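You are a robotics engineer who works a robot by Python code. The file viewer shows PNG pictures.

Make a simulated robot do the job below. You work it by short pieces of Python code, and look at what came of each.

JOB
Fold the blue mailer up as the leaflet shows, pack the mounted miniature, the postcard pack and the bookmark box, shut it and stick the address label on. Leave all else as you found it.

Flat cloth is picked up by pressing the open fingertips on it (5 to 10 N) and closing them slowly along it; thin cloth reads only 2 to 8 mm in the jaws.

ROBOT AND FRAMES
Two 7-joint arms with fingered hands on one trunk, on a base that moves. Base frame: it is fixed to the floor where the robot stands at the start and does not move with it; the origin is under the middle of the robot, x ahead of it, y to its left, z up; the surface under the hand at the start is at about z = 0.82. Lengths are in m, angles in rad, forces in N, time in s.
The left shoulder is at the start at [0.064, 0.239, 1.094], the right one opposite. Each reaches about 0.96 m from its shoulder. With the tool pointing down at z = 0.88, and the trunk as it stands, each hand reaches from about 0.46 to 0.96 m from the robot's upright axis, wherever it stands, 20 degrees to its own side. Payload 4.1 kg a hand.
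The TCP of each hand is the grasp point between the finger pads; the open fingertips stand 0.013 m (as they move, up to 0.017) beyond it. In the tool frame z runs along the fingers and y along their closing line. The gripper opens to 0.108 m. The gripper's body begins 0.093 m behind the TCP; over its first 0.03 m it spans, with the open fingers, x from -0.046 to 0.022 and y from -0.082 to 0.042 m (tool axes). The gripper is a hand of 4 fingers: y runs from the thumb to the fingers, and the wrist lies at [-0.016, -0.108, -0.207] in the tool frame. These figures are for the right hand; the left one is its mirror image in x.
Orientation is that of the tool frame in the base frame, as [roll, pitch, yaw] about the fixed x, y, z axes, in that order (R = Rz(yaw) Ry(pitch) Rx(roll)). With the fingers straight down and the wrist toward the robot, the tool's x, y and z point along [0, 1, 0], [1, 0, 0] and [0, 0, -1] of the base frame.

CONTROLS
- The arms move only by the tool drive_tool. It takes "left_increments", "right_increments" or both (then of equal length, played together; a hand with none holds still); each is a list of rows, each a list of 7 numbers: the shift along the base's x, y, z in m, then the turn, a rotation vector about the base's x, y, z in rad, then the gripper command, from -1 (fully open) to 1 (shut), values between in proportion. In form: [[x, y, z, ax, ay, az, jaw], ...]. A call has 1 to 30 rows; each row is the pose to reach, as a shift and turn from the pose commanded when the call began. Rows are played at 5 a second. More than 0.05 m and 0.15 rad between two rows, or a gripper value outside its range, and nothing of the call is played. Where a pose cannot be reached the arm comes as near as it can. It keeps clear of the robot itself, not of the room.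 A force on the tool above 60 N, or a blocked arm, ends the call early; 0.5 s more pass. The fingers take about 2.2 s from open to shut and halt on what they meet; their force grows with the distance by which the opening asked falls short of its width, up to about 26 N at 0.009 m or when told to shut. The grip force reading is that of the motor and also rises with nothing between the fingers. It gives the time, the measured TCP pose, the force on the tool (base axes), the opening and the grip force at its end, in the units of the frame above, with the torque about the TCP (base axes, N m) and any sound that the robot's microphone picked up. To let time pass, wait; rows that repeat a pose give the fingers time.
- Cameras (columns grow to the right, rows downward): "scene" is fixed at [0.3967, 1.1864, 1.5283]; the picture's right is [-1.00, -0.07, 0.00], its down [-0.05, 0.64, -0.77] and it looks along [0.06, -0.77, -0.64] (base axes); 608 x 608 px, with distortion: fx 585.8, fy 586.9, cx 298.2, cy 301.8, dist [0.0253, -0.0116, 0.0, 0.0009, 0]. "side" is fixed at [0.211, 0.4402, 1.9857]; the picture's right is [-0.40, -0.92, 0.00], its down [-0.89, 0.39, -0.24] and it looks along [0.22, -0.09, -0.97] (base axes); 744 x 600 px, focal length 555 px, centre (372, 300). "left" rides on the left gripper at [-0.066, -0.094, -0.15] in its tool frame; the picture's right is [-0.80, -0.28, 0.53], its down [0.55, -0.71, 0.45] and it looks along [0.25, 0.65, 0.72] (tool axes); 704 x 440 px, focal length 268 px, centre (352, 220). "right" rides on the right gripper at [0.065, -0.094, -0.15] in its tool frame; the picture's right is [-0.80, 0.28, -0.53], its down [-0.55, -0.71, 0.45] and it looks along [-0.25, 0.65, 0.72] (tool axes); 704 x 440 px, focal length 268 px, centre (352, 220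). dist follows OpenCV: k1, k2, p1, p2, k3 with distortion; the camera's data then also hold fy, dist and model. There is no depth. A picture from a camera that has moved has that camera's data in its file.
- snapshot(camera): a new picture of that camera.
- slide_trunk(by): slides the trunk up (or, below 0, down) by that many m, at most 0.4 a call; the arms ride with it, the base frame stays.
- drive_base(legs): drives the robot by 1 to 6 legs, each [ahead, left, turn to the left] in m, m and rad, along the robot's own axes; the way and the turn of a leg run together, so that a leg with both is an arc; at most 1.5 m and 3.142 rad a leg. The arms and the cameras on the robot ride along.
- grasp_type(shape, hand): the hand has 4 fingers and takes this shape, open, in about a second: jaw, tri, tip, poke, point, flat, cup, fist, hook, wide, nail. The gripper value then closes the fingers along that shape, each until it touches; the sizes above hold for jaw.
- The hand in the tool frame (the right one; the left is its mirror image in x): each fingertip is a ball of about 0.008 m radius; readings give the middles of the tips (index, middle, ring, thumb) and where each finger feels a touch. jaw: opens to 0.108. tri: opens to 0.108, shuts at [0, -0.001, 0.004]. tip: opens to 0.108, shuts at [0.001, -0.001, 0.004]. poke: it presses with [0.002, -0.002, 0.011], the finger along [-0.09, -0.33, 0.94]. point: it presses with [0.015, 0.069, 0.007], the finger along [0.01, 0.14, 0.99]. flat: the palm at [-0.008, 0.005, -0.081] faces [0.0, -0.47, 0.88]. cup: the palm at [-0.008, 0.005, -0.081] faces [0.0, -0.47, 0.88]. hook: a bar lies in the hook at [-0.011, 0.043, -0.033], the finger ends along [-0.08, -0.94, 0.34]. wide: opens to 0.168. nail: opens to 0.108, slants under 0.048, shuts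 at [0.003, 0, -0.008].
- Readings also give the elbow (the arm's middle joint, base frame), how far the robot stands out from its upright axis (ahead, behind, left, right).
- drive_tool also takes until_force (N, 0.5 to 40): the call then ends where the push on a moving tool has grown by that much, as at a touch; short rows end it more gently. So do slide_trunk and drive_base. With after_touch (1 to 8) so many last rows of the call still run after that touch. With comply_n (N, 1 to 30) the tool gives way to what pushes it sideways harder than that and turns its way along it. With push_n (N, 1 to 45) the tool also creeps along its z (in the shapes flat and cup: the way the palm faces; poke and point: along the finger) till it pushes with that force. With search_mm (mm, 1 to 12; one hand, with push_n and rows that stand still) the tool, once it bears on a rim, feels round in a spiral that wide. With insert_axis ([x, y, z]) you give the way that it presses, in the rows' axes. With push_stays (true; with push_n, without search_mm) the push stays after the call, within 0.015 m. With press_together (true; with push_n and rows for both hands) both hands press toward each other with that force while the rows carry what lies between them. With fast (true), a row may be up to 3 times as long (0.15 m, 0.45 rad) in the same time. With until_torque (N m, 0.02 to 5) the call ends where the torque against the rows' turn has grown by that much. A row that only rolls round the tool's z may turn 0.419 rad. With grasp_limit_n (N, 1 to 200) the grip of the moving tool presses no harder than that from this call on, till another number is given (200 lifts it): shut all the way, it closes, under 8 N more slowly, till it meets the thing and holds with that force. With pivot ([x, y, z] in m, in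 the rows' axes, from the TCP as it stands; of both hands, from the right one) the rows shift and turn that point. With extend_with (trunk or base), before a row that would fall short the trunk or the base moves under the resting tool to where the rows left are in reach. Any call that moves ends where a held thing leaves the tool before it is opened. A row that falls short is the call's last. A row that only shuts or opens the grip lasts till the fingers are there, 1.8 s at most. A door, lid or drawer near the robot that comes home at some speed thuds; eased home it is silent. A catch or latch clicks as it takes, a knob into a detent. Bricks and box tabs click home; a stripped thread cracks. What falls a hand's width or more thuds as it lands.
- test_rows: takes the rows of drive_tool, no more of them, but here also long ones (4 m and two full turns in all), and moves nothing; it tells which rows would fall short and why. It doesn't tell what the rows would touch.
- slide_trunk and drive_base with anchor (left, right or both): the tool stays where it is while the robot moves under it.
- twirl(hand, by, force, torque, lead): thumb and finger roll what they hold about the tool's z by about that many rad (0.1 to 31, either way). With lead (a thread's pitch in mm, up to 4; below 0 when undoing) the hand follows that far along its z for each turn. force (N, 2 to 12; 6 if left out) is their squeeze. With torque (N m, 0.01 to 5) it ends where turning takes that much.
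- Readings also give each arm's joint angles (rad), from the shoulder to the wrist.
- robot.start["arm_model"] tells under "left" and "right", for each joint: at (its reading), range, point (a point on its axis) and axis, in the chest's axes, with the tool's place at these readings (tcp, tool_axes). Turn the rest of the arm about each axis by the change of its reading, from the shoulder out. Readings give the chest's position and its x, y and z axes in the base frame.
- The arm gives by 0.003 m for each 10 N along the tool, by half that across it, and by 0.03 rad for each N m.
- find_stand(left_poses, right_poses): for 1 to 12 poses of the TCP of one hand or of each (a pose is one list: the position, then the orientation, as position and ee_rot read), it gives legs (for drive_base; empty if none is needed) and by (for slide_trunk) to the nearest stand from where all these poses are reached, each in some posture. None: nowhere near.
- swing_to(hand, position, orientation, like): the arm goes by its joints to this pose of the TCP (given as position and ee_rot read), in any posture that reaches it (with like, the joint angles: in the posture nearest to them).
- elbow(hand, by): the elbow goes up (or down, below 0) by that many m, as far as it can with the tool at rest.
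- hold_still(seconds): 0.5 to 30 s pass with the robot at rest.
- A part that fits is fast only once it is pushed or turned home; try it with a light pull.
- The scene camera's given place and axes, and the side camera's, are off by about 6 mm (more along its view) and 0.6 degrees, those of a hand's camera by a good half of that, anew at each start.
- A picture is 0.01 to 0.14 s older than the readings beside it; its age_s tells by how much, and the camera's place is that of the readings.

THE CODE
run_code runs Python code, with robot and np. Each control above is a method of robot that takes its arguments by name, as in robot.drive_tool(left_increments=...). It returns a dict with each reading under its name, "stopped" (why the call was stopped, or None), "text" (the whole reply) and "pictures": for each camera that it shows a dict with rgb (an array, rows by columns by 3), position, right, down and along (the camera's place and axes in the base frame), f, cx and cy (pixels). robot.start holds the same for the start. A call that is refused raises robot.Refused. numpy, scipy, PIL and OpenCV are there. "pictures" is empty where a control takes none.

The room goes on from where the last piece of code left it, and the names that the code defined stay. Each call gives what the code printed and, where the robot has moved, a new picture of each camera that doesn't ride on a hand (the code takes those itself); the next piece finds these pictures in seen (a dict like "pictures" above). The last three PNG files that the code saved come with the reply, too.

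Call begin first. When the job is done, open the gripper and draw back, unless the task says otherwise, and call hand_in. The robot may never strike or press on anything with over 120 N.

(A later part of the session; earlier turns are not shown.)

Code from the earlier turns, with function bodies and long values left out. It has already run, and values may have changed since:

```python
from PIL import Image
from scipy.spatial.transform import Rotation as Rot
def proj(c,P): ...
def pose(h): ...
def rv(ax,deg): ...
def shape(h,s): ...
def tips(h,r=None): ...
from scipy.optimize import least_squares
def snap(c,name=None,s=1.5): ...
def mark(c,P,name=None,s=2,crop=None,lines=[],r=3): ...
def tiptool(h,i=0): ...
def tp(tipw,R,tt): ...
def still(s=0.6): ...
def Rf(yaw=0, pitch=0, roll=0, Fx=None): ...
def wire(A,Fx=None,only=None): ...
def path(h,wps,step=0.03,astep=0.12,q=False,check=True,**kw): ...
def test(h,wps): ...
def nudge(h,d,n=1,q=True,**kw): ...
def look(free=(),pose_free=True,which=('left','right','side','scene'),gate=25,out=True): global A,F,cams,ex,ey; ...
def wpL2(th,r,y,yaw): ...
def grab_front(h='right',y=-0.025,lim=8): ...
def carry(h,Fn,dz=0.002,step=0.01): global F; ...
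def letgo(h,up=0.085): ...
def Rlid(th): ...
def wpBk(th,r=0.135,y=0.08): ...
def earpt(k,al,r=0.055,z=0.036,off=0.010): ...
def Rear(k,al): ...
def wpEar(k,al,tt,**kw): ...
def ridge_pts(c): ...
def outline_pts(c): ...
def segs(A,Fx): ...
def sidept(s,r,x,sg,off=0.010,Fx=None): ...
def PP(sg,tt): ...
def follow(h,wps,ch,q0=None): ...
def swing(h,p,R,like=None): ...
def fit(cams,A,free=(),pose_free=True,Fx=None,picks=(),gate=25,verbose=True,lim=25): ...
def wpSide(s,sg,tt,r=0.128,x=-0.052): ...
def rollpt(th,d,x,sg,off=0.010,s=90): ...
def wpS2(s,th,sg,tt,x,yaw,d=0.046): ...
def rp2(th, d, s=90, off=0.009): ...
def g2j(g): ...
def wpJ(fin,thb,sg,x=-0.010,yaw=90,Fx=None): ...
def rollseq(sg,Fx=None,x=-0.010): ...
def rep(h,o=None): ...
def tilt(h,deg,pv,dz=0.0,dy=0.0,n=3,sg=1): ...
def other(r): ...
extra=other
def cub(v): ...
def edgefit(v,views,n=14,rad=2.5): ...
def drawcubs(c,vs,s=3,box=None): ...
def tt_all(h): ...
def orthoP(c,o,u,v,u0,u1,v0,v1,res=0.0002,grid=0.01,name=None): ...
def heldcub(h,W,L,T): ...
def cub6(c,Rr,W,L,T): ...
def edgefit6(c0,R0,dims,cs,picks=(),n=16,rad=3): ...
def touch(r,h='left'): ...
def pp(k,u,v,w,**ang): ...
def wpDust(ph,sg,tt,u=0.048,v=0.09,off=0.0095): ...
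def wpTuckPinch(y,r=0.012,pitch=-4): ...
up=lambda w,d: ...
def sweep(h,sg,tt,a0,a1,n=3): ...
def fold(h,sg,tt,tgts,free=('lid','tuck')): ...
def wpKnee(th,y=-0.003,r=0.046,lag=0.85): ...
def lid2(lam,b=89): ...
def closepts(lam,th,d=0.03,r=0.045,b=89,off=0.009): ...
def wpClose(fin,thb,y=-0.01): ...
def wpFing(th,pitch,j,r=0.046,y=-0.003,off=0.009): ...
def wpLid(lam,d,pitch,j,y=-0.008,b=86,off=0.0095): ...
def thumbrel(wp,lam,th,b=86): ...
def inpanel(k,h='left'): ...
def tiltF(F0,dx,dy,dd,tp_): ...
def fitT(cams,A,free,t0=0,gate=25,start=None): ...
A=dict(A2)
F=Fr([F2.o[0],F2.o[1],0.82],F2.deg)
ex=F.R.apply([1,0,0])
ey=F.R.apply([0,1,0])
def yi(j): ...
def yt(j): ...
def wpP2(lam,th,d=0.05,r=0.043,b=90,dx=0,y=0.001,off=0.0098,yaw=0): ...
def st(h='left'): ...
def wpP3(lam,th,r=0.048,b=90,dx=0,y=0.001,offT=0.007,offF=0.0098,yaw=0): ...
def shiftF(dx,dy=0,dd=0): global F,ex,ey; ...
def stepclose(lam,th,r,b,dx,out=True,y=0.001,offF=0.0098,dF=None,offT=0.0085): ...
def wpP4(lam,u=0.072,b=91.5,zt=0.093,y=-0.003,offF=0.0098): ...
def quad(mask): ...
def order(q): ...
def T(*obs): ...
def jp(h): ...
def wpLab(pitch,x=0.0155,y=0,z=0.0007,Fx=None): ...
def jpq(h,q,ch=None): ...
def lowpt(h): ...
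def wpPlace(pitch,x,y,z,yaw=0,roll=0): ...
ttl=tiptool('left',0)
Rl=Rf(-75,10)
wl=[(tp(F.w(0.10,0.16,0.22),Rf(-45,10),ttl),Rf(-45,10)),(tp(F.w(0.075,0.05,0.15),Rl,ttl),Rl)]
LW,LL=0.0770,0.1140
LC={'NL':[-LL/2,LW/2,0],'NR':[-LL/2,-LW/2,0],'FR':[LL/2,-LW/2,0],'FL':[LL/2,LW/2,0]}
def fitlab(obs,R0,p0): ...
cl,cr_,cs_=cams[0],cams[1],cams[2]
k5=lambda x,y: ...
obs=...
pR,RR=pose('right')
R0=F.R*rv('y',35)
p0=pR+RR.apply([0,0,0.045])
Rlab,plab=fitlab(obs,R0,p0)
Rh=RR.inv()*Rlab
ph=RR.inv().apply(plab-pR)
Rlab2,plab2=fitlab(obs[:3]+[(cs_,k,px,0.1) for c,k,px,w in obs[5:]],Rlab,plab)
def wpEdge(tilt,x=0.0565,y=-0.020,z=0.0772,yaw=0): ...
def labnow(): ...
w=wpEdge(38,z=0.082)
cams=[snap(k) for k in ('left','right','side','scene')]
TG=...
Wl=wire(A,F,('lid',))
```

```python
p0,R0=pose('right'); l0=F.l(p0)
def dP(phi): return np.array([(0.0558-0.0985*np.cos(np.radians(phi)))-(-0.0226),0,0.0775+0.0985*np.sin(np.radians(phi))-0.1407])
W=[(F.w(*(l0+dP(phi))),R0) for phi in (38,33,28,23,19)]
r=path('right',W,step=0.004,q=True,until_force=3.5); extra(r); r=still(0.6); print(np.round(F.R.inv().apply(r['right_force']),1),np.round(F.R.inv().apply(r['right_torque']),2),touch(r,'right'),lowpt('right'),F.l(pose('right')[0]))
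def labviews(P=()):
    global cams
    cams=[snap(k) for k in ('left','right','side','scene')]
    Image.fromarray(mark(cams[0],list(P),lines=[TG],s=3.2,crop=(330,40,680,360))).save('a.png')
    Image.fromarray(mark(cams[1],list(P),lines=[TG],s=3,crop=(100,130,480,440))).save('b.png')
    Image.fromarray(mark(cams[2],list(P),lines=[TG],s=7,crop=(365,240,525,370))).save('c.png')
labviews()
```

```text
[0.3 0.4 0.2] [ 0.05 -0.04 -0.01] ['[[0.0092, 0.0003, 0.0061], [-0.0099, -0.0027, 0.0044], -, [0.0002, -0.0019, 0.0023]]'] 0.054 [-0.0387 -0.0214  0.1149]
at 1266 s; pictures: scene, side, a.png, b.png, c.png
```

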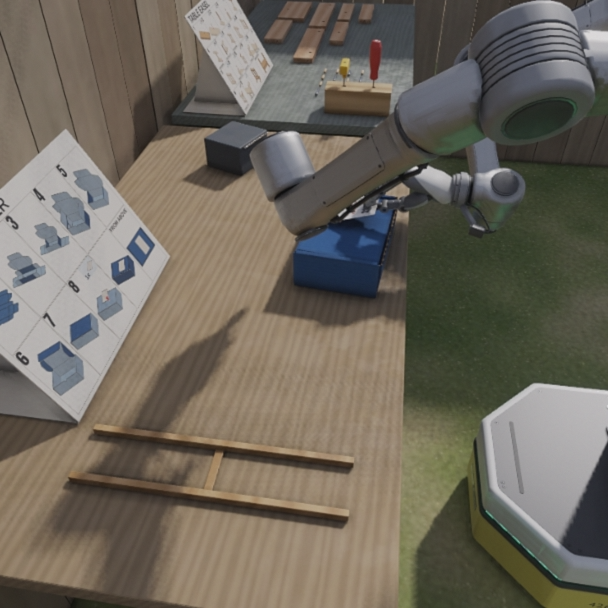

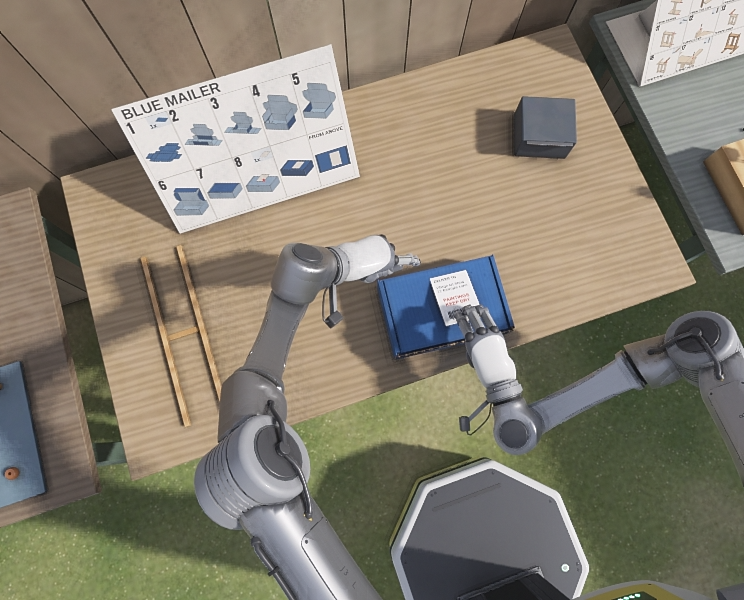

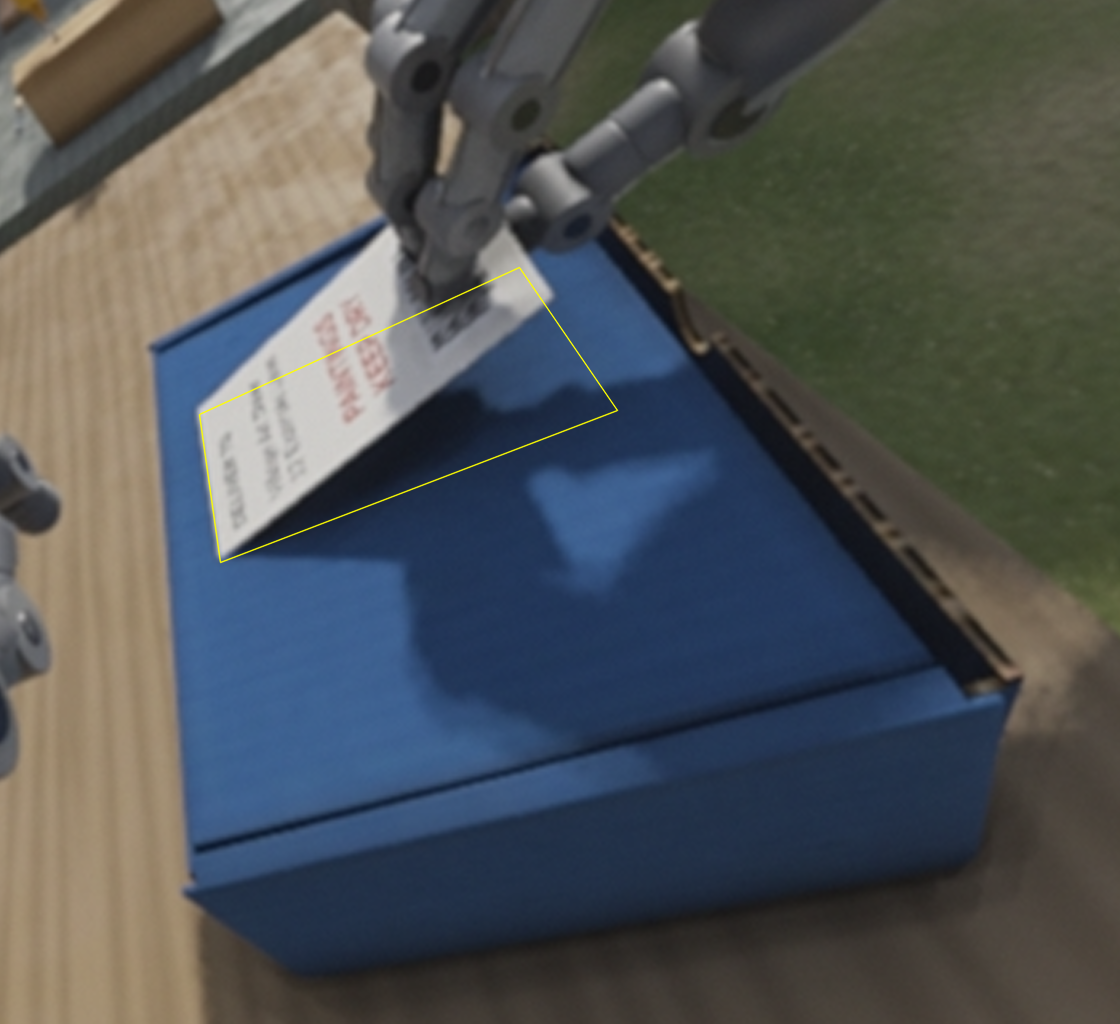

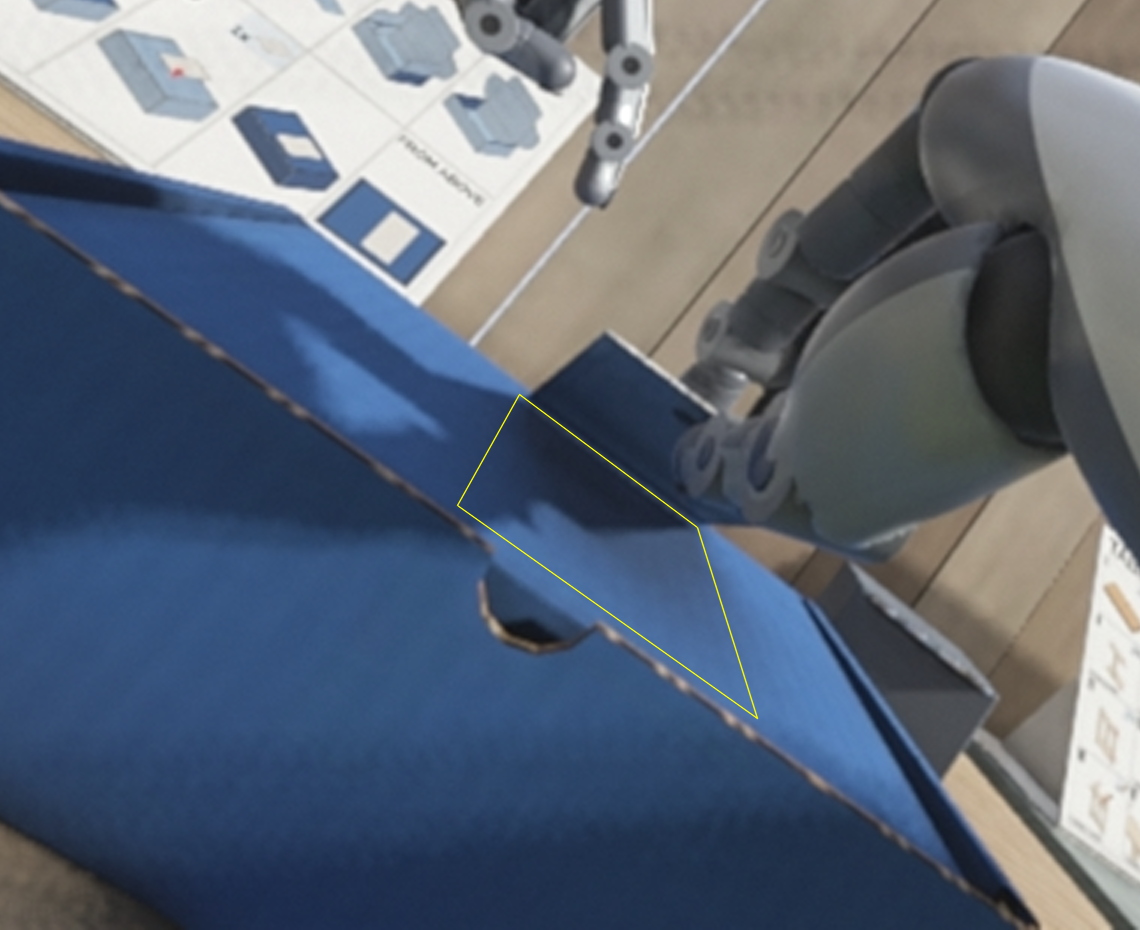

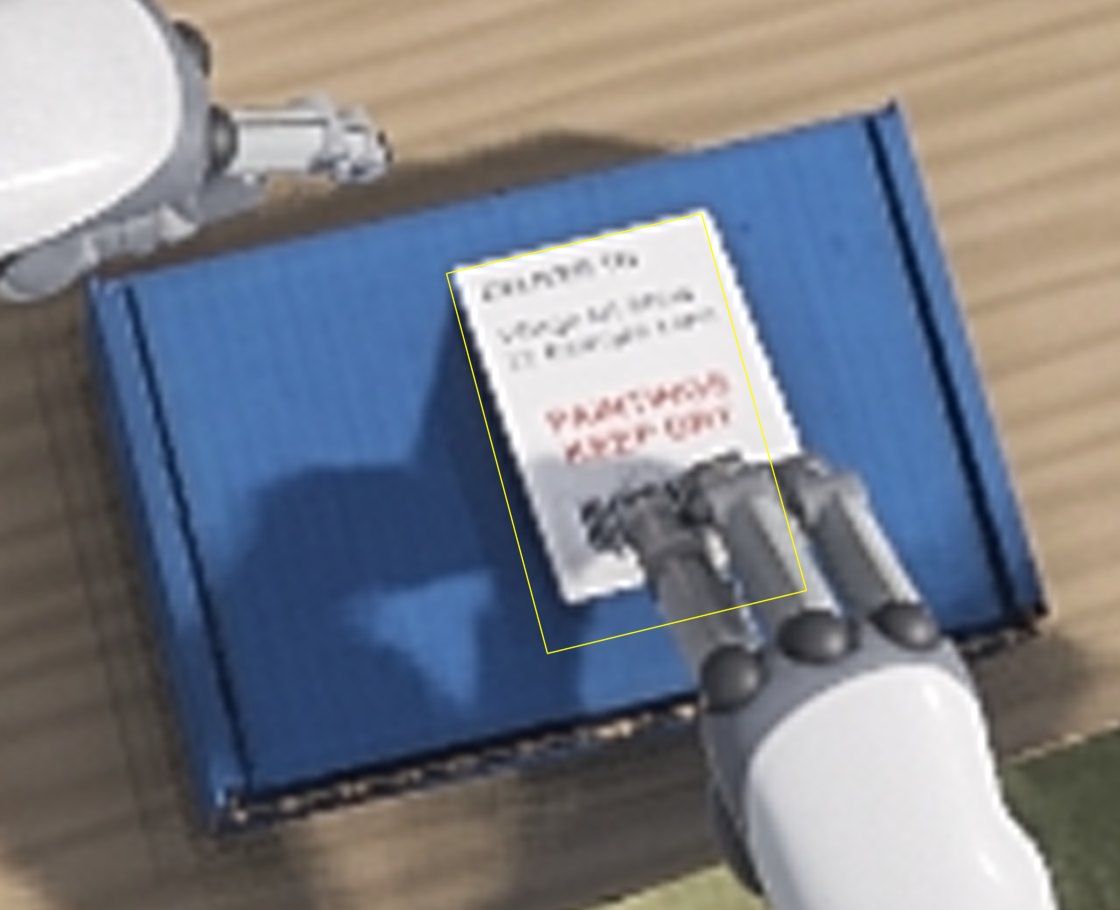

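```python
W=[(F.w(*(l0+dP(phi))),R0) for phi in (16,13.5,11.5)]
r=path('right',W,step=0.002,q=True,until_force=2.5); extra(r); r=still(0.6); print(np.round(F.R.inv().apply(r['right_force']),1),np.round(F.R.inv().apply(r['right_torque']),2),touch(r,'right'),F.l(pose('right')[0]),[np.round(F.l(t),4).tolist() for t in tips('right')])
labviews()
```

```text
[-0.2  0.6  1.2] [ 0.08 -0.09 -0.02] ['[[0.0104, 0.0003, 0.007], [-0.0074, -0.0004, 0.0098], -, [-0.0001, -0.0063, -0.0026]]'] [-0.0403 -0.0207  0.1013] [[-0.0333, -0.0108, 0.1022], [-0.0348, -0.0299, 0.1038], [-0.0373, -0.0483, 0.106], [-0.0431, -0.0214, 0.0918]]
at 1268 s; pictures: scene, side, a.png, b.png, c.png
```

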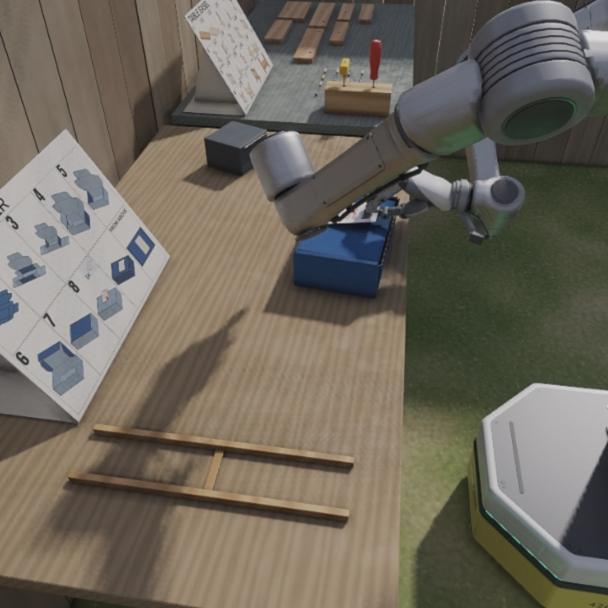

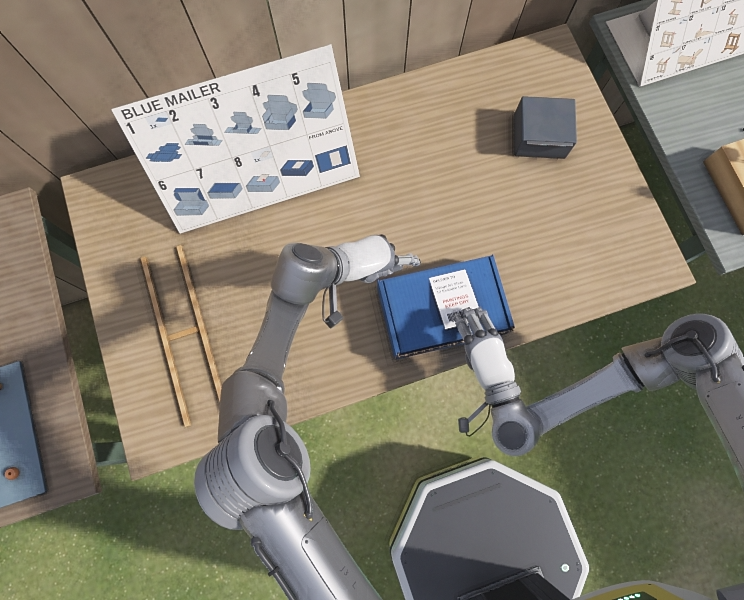

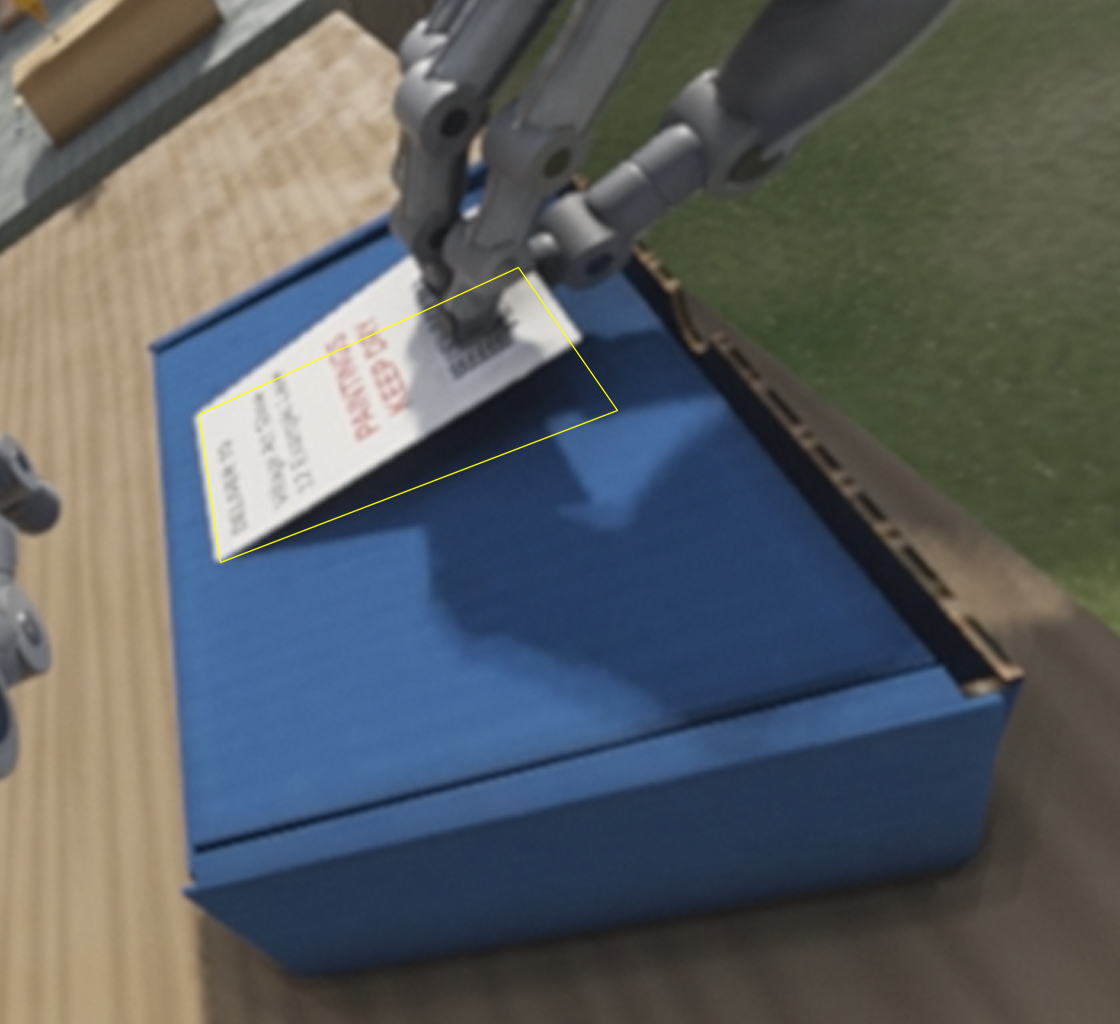

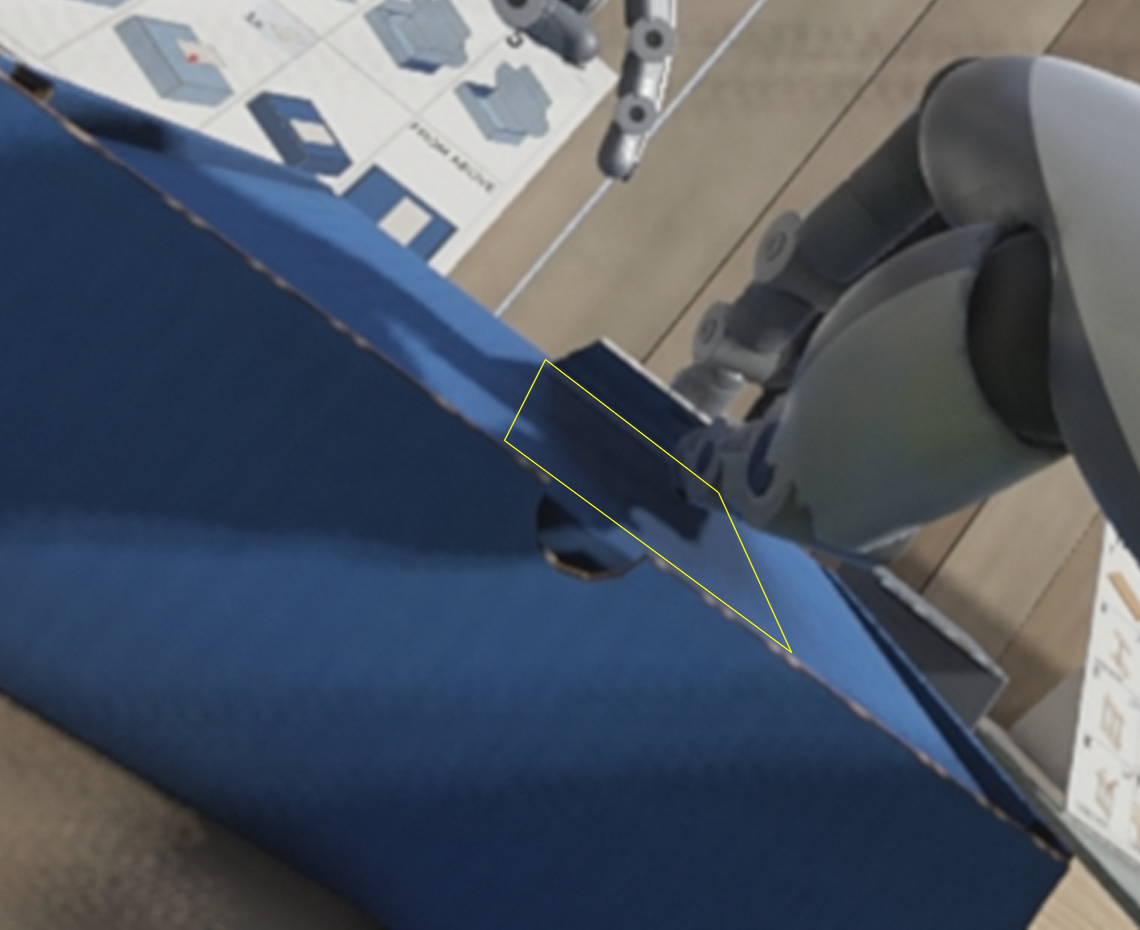

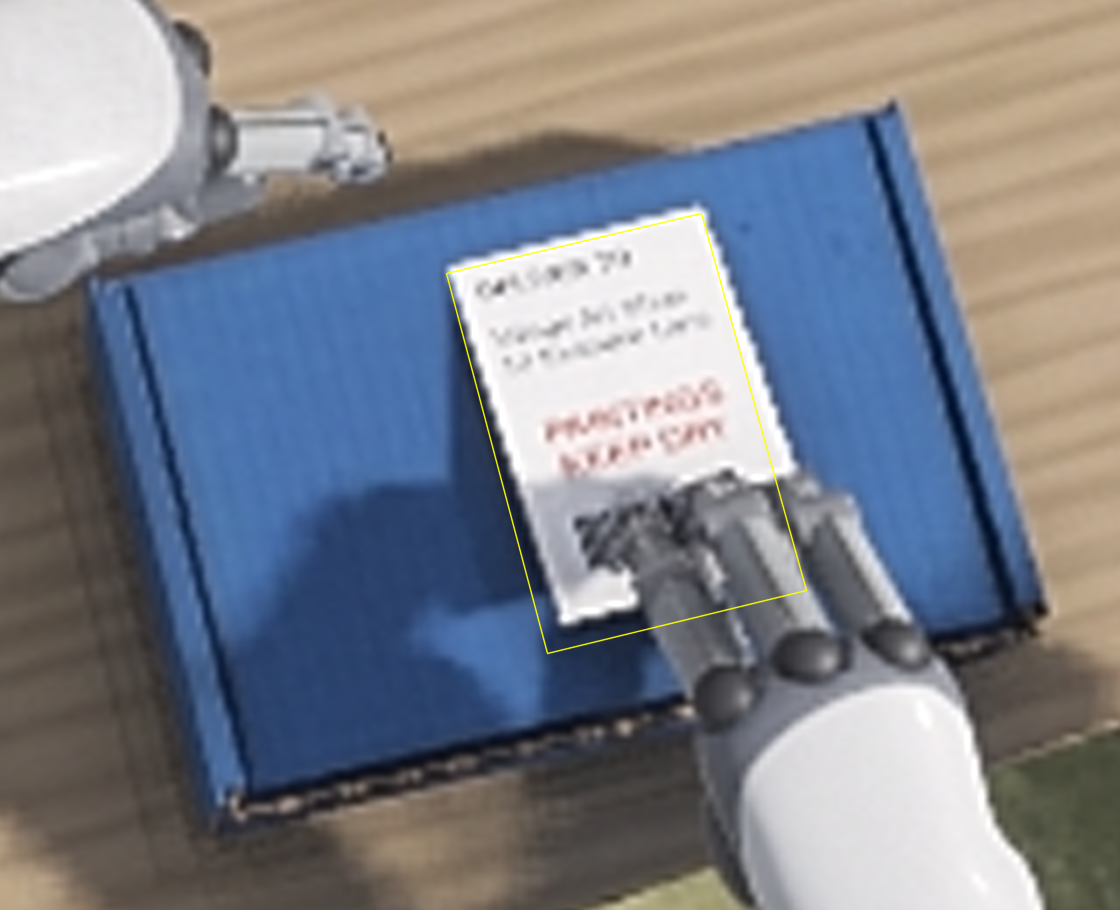

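```python
r=nudge('right',-0.001*ex-0.0007*ey+np.array([0,0,-0.002]),3,until_force=2.5); extra(r)
ttl=tiptool('left',0)
r=path('left',[(tp(F.w(0.0505,-0.021,0.13),Rl,ttl),Rl),(tp(F.w(0.0505,-0.021,0.098),Rl,ttl),Rl)],step=0.012,q=True); extra(r); r=still(0.6)
print('tip',F.l(tips('left')[0]),np.round(r['left_force'],1))
c=snap('left'); Image.fromarray(mark(c,[tips('left')[0]],lines=[TG],s=4,crop=(280,60,560,300))).save('a.png')
c=snap('side'); Image.fromarray(mark(c,[tips('left')[0]],lines=[TG],s=7,crop=(365,240,525,370))).save('c.png')
```

```text
tip [ 0.0476 -0.0203  0.0982] [-1.2  1.  -0.4]
at 1273 s; pictures: scene, side, a.png, c.png
```

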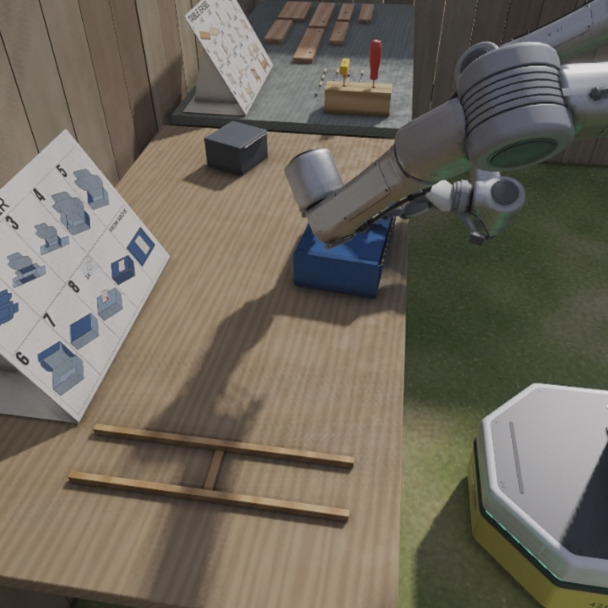

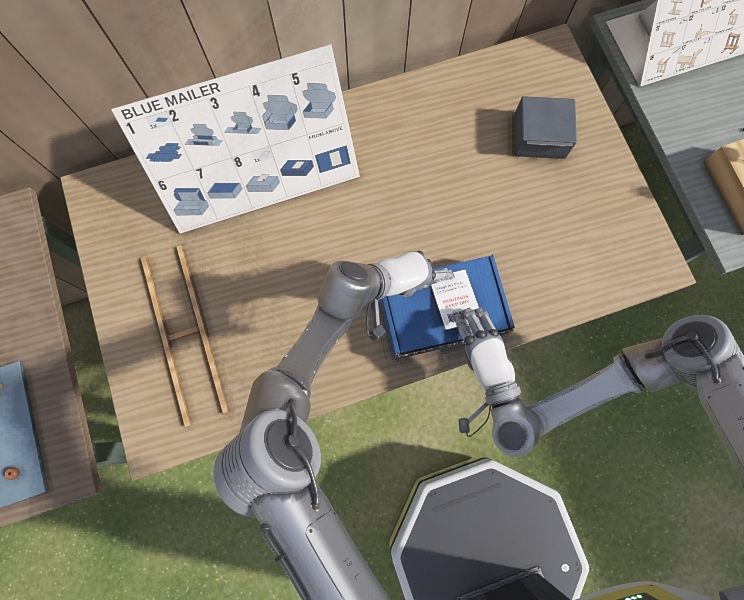

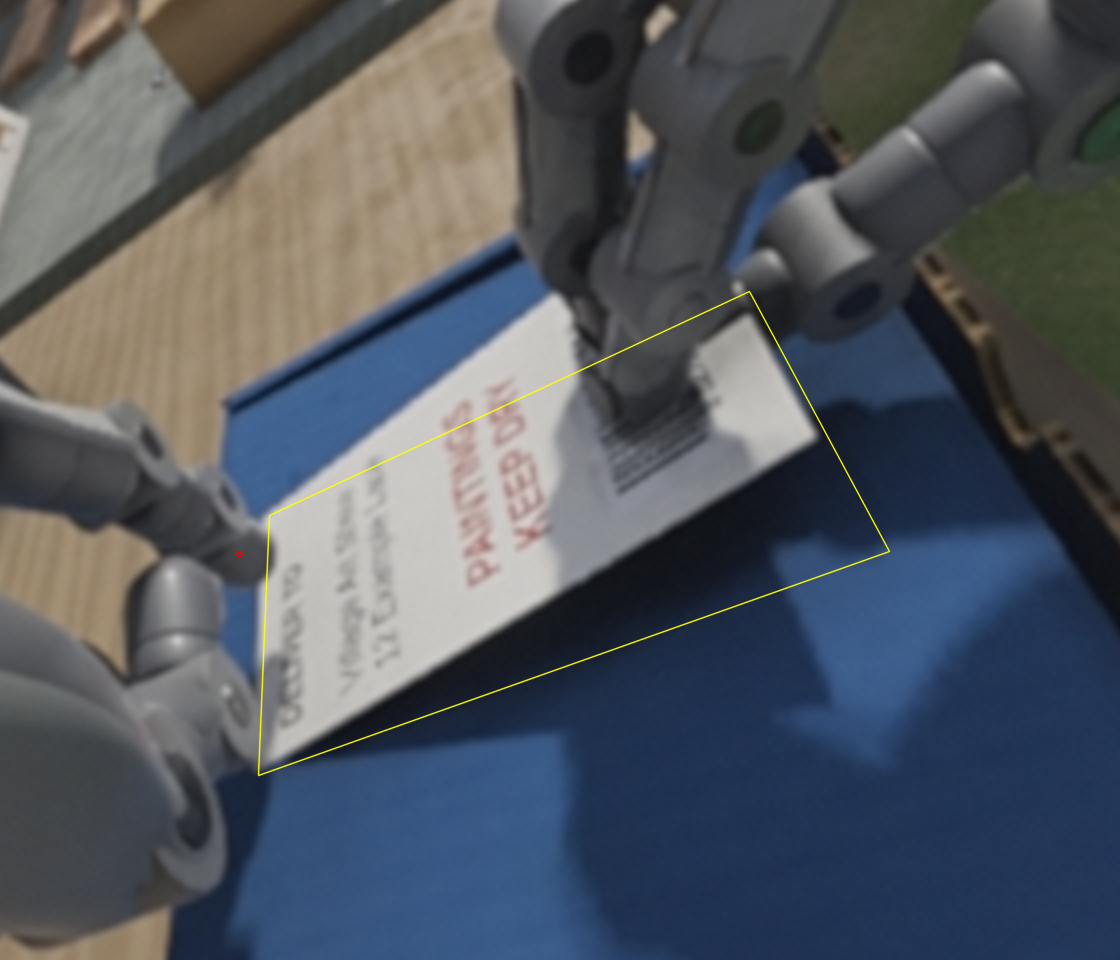

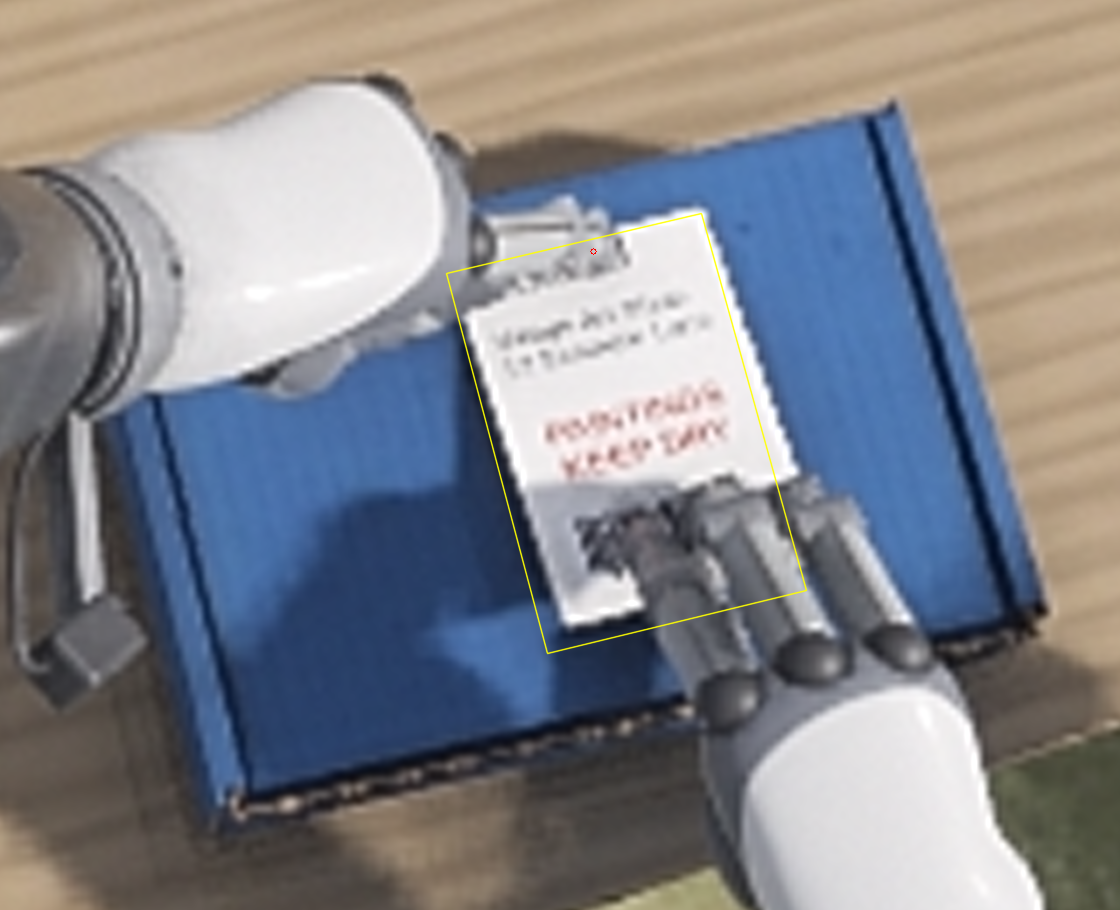

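```python
r=nudge('left',0.002*ex+np.array([0,0,-0.006]),3)
for i in range(10):
    r=nudge('left',[0,0,-0.0008],1); r=still(0.6); t=touch(r)
    print(np.round(F.l(tips('left')[0]),4),np.round(F.R.inv().apply(r['left_force']),1),t)
    if t and r['left_force'][2]>1.6: break
print('R',np.round(F.R.inv().apply(r['right_force']),1),touch(r,'right'))
c=snap('left'); Image.fromarray(mark(c,[tips('left')[0]],lines=[TG],s=4,crop=(280,60,560,300))).save('a.png')
```

```text
[ 0.0508 -0.0205  0.0923] [ 0.2 -0.3 -0.2] []
[ 0.0509 -0.0198  0.0899] [0.3 1.8 0. ] []
[ 0.0504 -0.0196  0.0892] [-0.   0.7  0. ] []
[ 0.0502 -0.0196  0.0892] [-1.2  0.6 -0.2] []
[ 0.0509 -0.0201  0.0883] [ 0.4  0.8 -0.2] []
[ 0.0509 -0.0201  0.0883] [ 0.7  0.  -0.4] []
[ 0.0504 -0.0208  0.0864] [0.2 1.  1.4] []
[ 0.0519 -0.021   0.0847] [-0.3  0.4  0.6] []
[ 0.0519 -0.0212  0.0848] [0.2 0.  0.6] []
[ 0.051  -0.0209  0.0861] [-0.2  0.7  0.6] ['[[-0.0163, 0.0671, 0.0058], -, -, -]']
R [0.1 0.2 1.6] ['[[0.0103, 0.0011, 0.007], [-0.006, 0.0013, 0.0097], -, [0.0, -0.0058, -0.0042]]']
at 1287 s; pictures: scene, side, a.png
```

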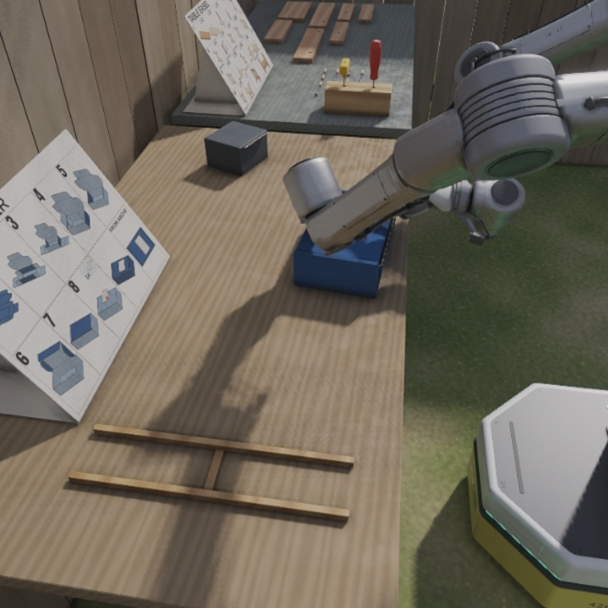

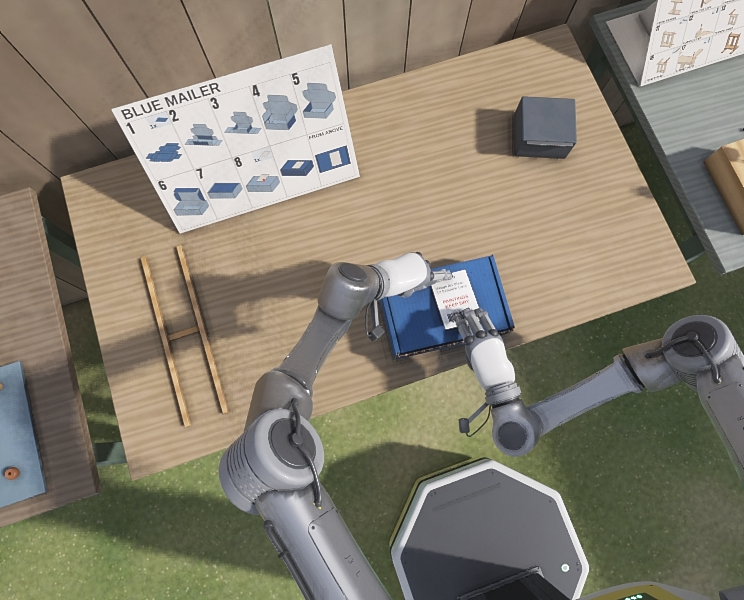

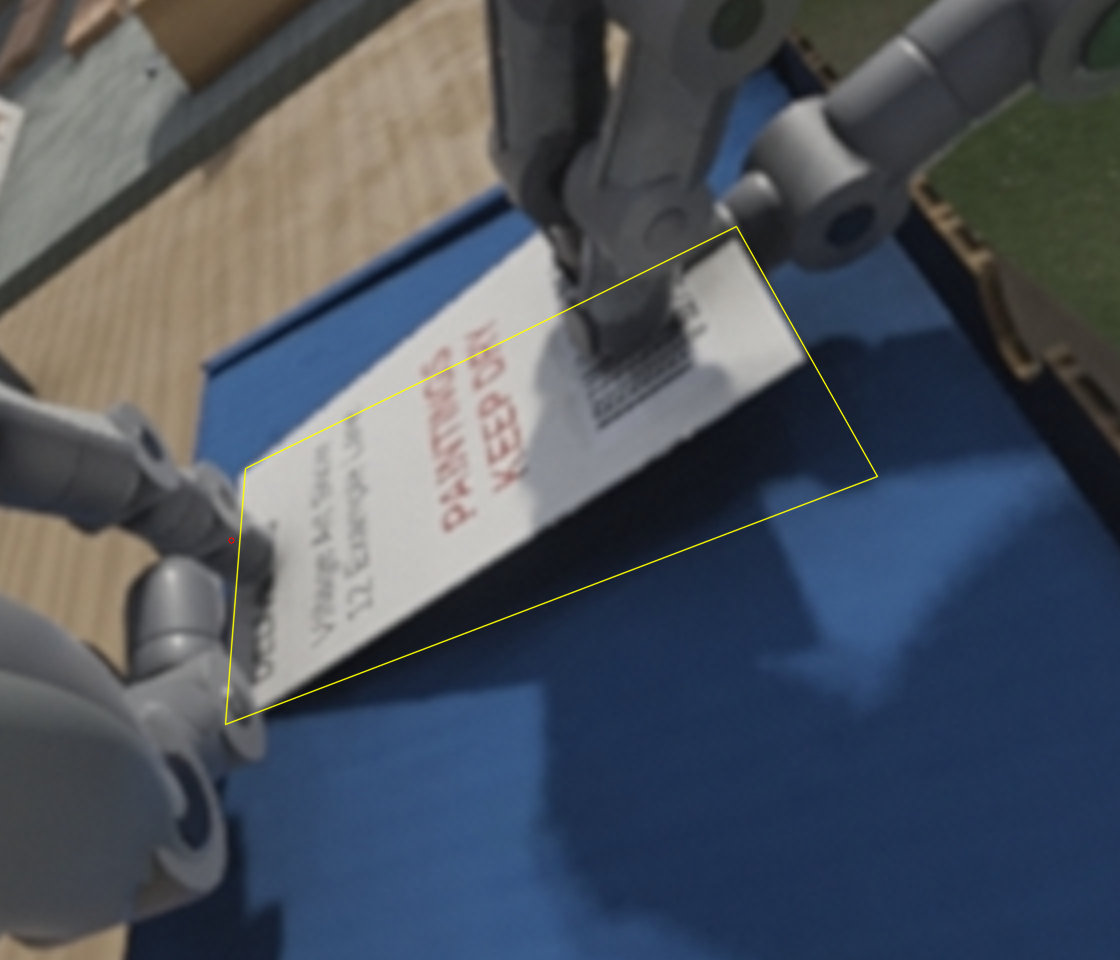

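```python
for i in range(5):
    r=nudge('left',[0,0,-0.0007],1); r=still(0.6); print(np.round(F.l(tips('left')[0]),4),np.round(F.R.inv().apply(r['left_force']),1),touch(r))
    if r['left_force'][2]>2.3: break
p0,R0=pose('right'); yv=R0.apply([0,1,0])
r=path('right',[(p0+yv*0.001,R0,0.9),(p0+yv*0.003,R0,0.8),(p0+yv*0.005,R0,0.72),(p0+yv*0.005,R0,0.72)],step=0.01,q=True); extra(r); r=still(0.5)
print('R',np.round(F.R.inv().apply(r['right_force']),1),touch(r,'right'),r['right_finger_gap'],[np.round(F.l(t),4).tolist() for t in tips('right')],'L',np.round(r['left_force'],1))
c=snap('left'); Image.fromarray(mark(c,[tips('left')[0]],lines=[TG],s=4,crop=(280,60,560,300))).save('a.png')
```

```text
[ 0.0506 -0.0209  0.0863] [0.2 0.  2.7] ['[[-0.0158, 0.0674, 0.0063], -, -, -]']
R [ 1.  -0.1 -0.1] [] 0.0161 [[-0.0279, -0.0109, 0.1126], [-0.026, -0.0282, 0.1148], [-0.0278, -0.0474, 0.1185], [-0.0456, -0.0233, 0.0886]] L [-0.5  0.1  3.9]
at 1290 s; pictures: scene, side, a.png
```

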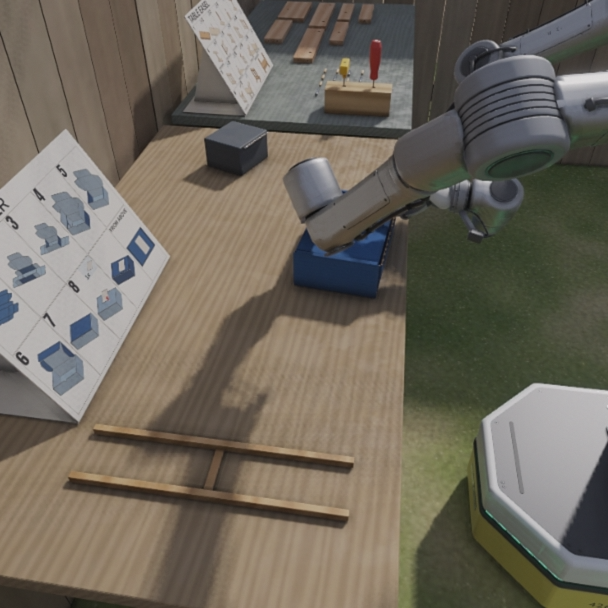

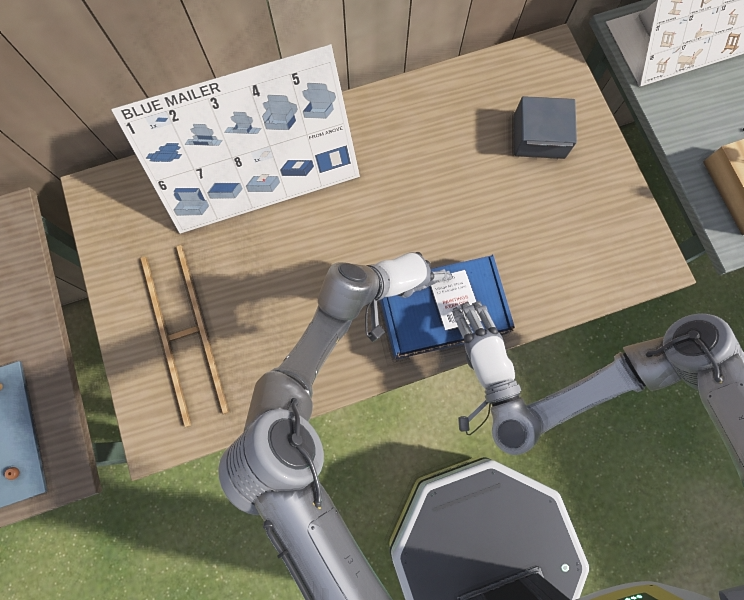

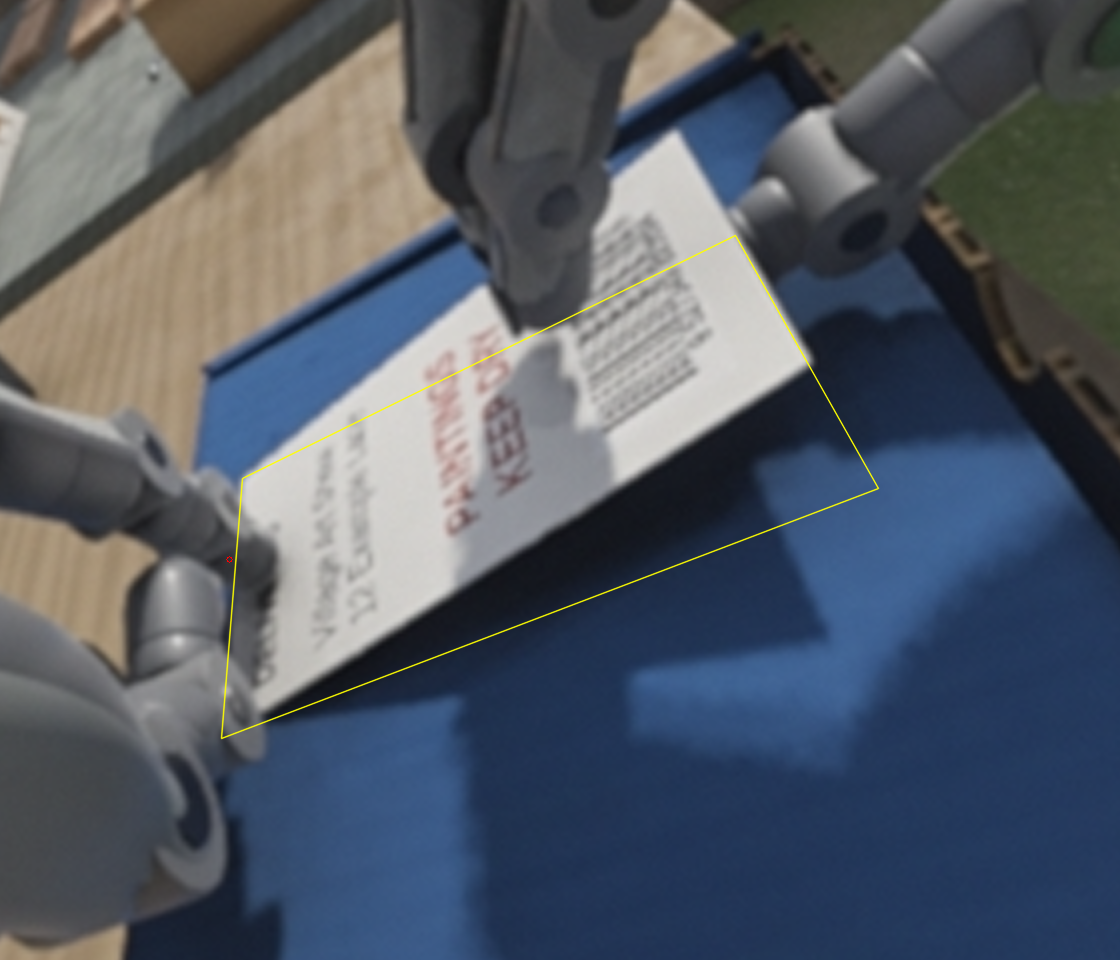

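```python
r=nudge('right',-0.028*ex+np.array([0,0,0.001]),14); extra(r); r=still(0.8); extra(r)
print('R',np.round(F.R.inv().apply(r['right_force']),1),touch(r,'right'),[np.round(F.l(t),4).tolist() for t in tips('right')],'L',np.round(r['left_force'],1),touch(r))
c=snap('left'); Image.fromarray(mark(c,[],lines=[TG],s=4,crop=(280,60,560,300))).save('a.png')
c=snap('side'); Image.fromarray(mark(c,[],lines=[TG],s=7,crop=(365,240,525,370))).save('c.png')
```

```text
R [-0.8  0.3 -0.3] [] [[-0.0558, -0.0114, 0.1132], [-0.0539, -0.0287, 0.1154], [-0.0558, -0.0479, 0.1191], [-0.0735, -0.0238, 0.0896]] L [0.4 0.8 0.4] ['[[-0.0146, 0.0671, 0.0062], -, -, -]']
at 1294 s; pictures: scene, side, a.png, c.png
```

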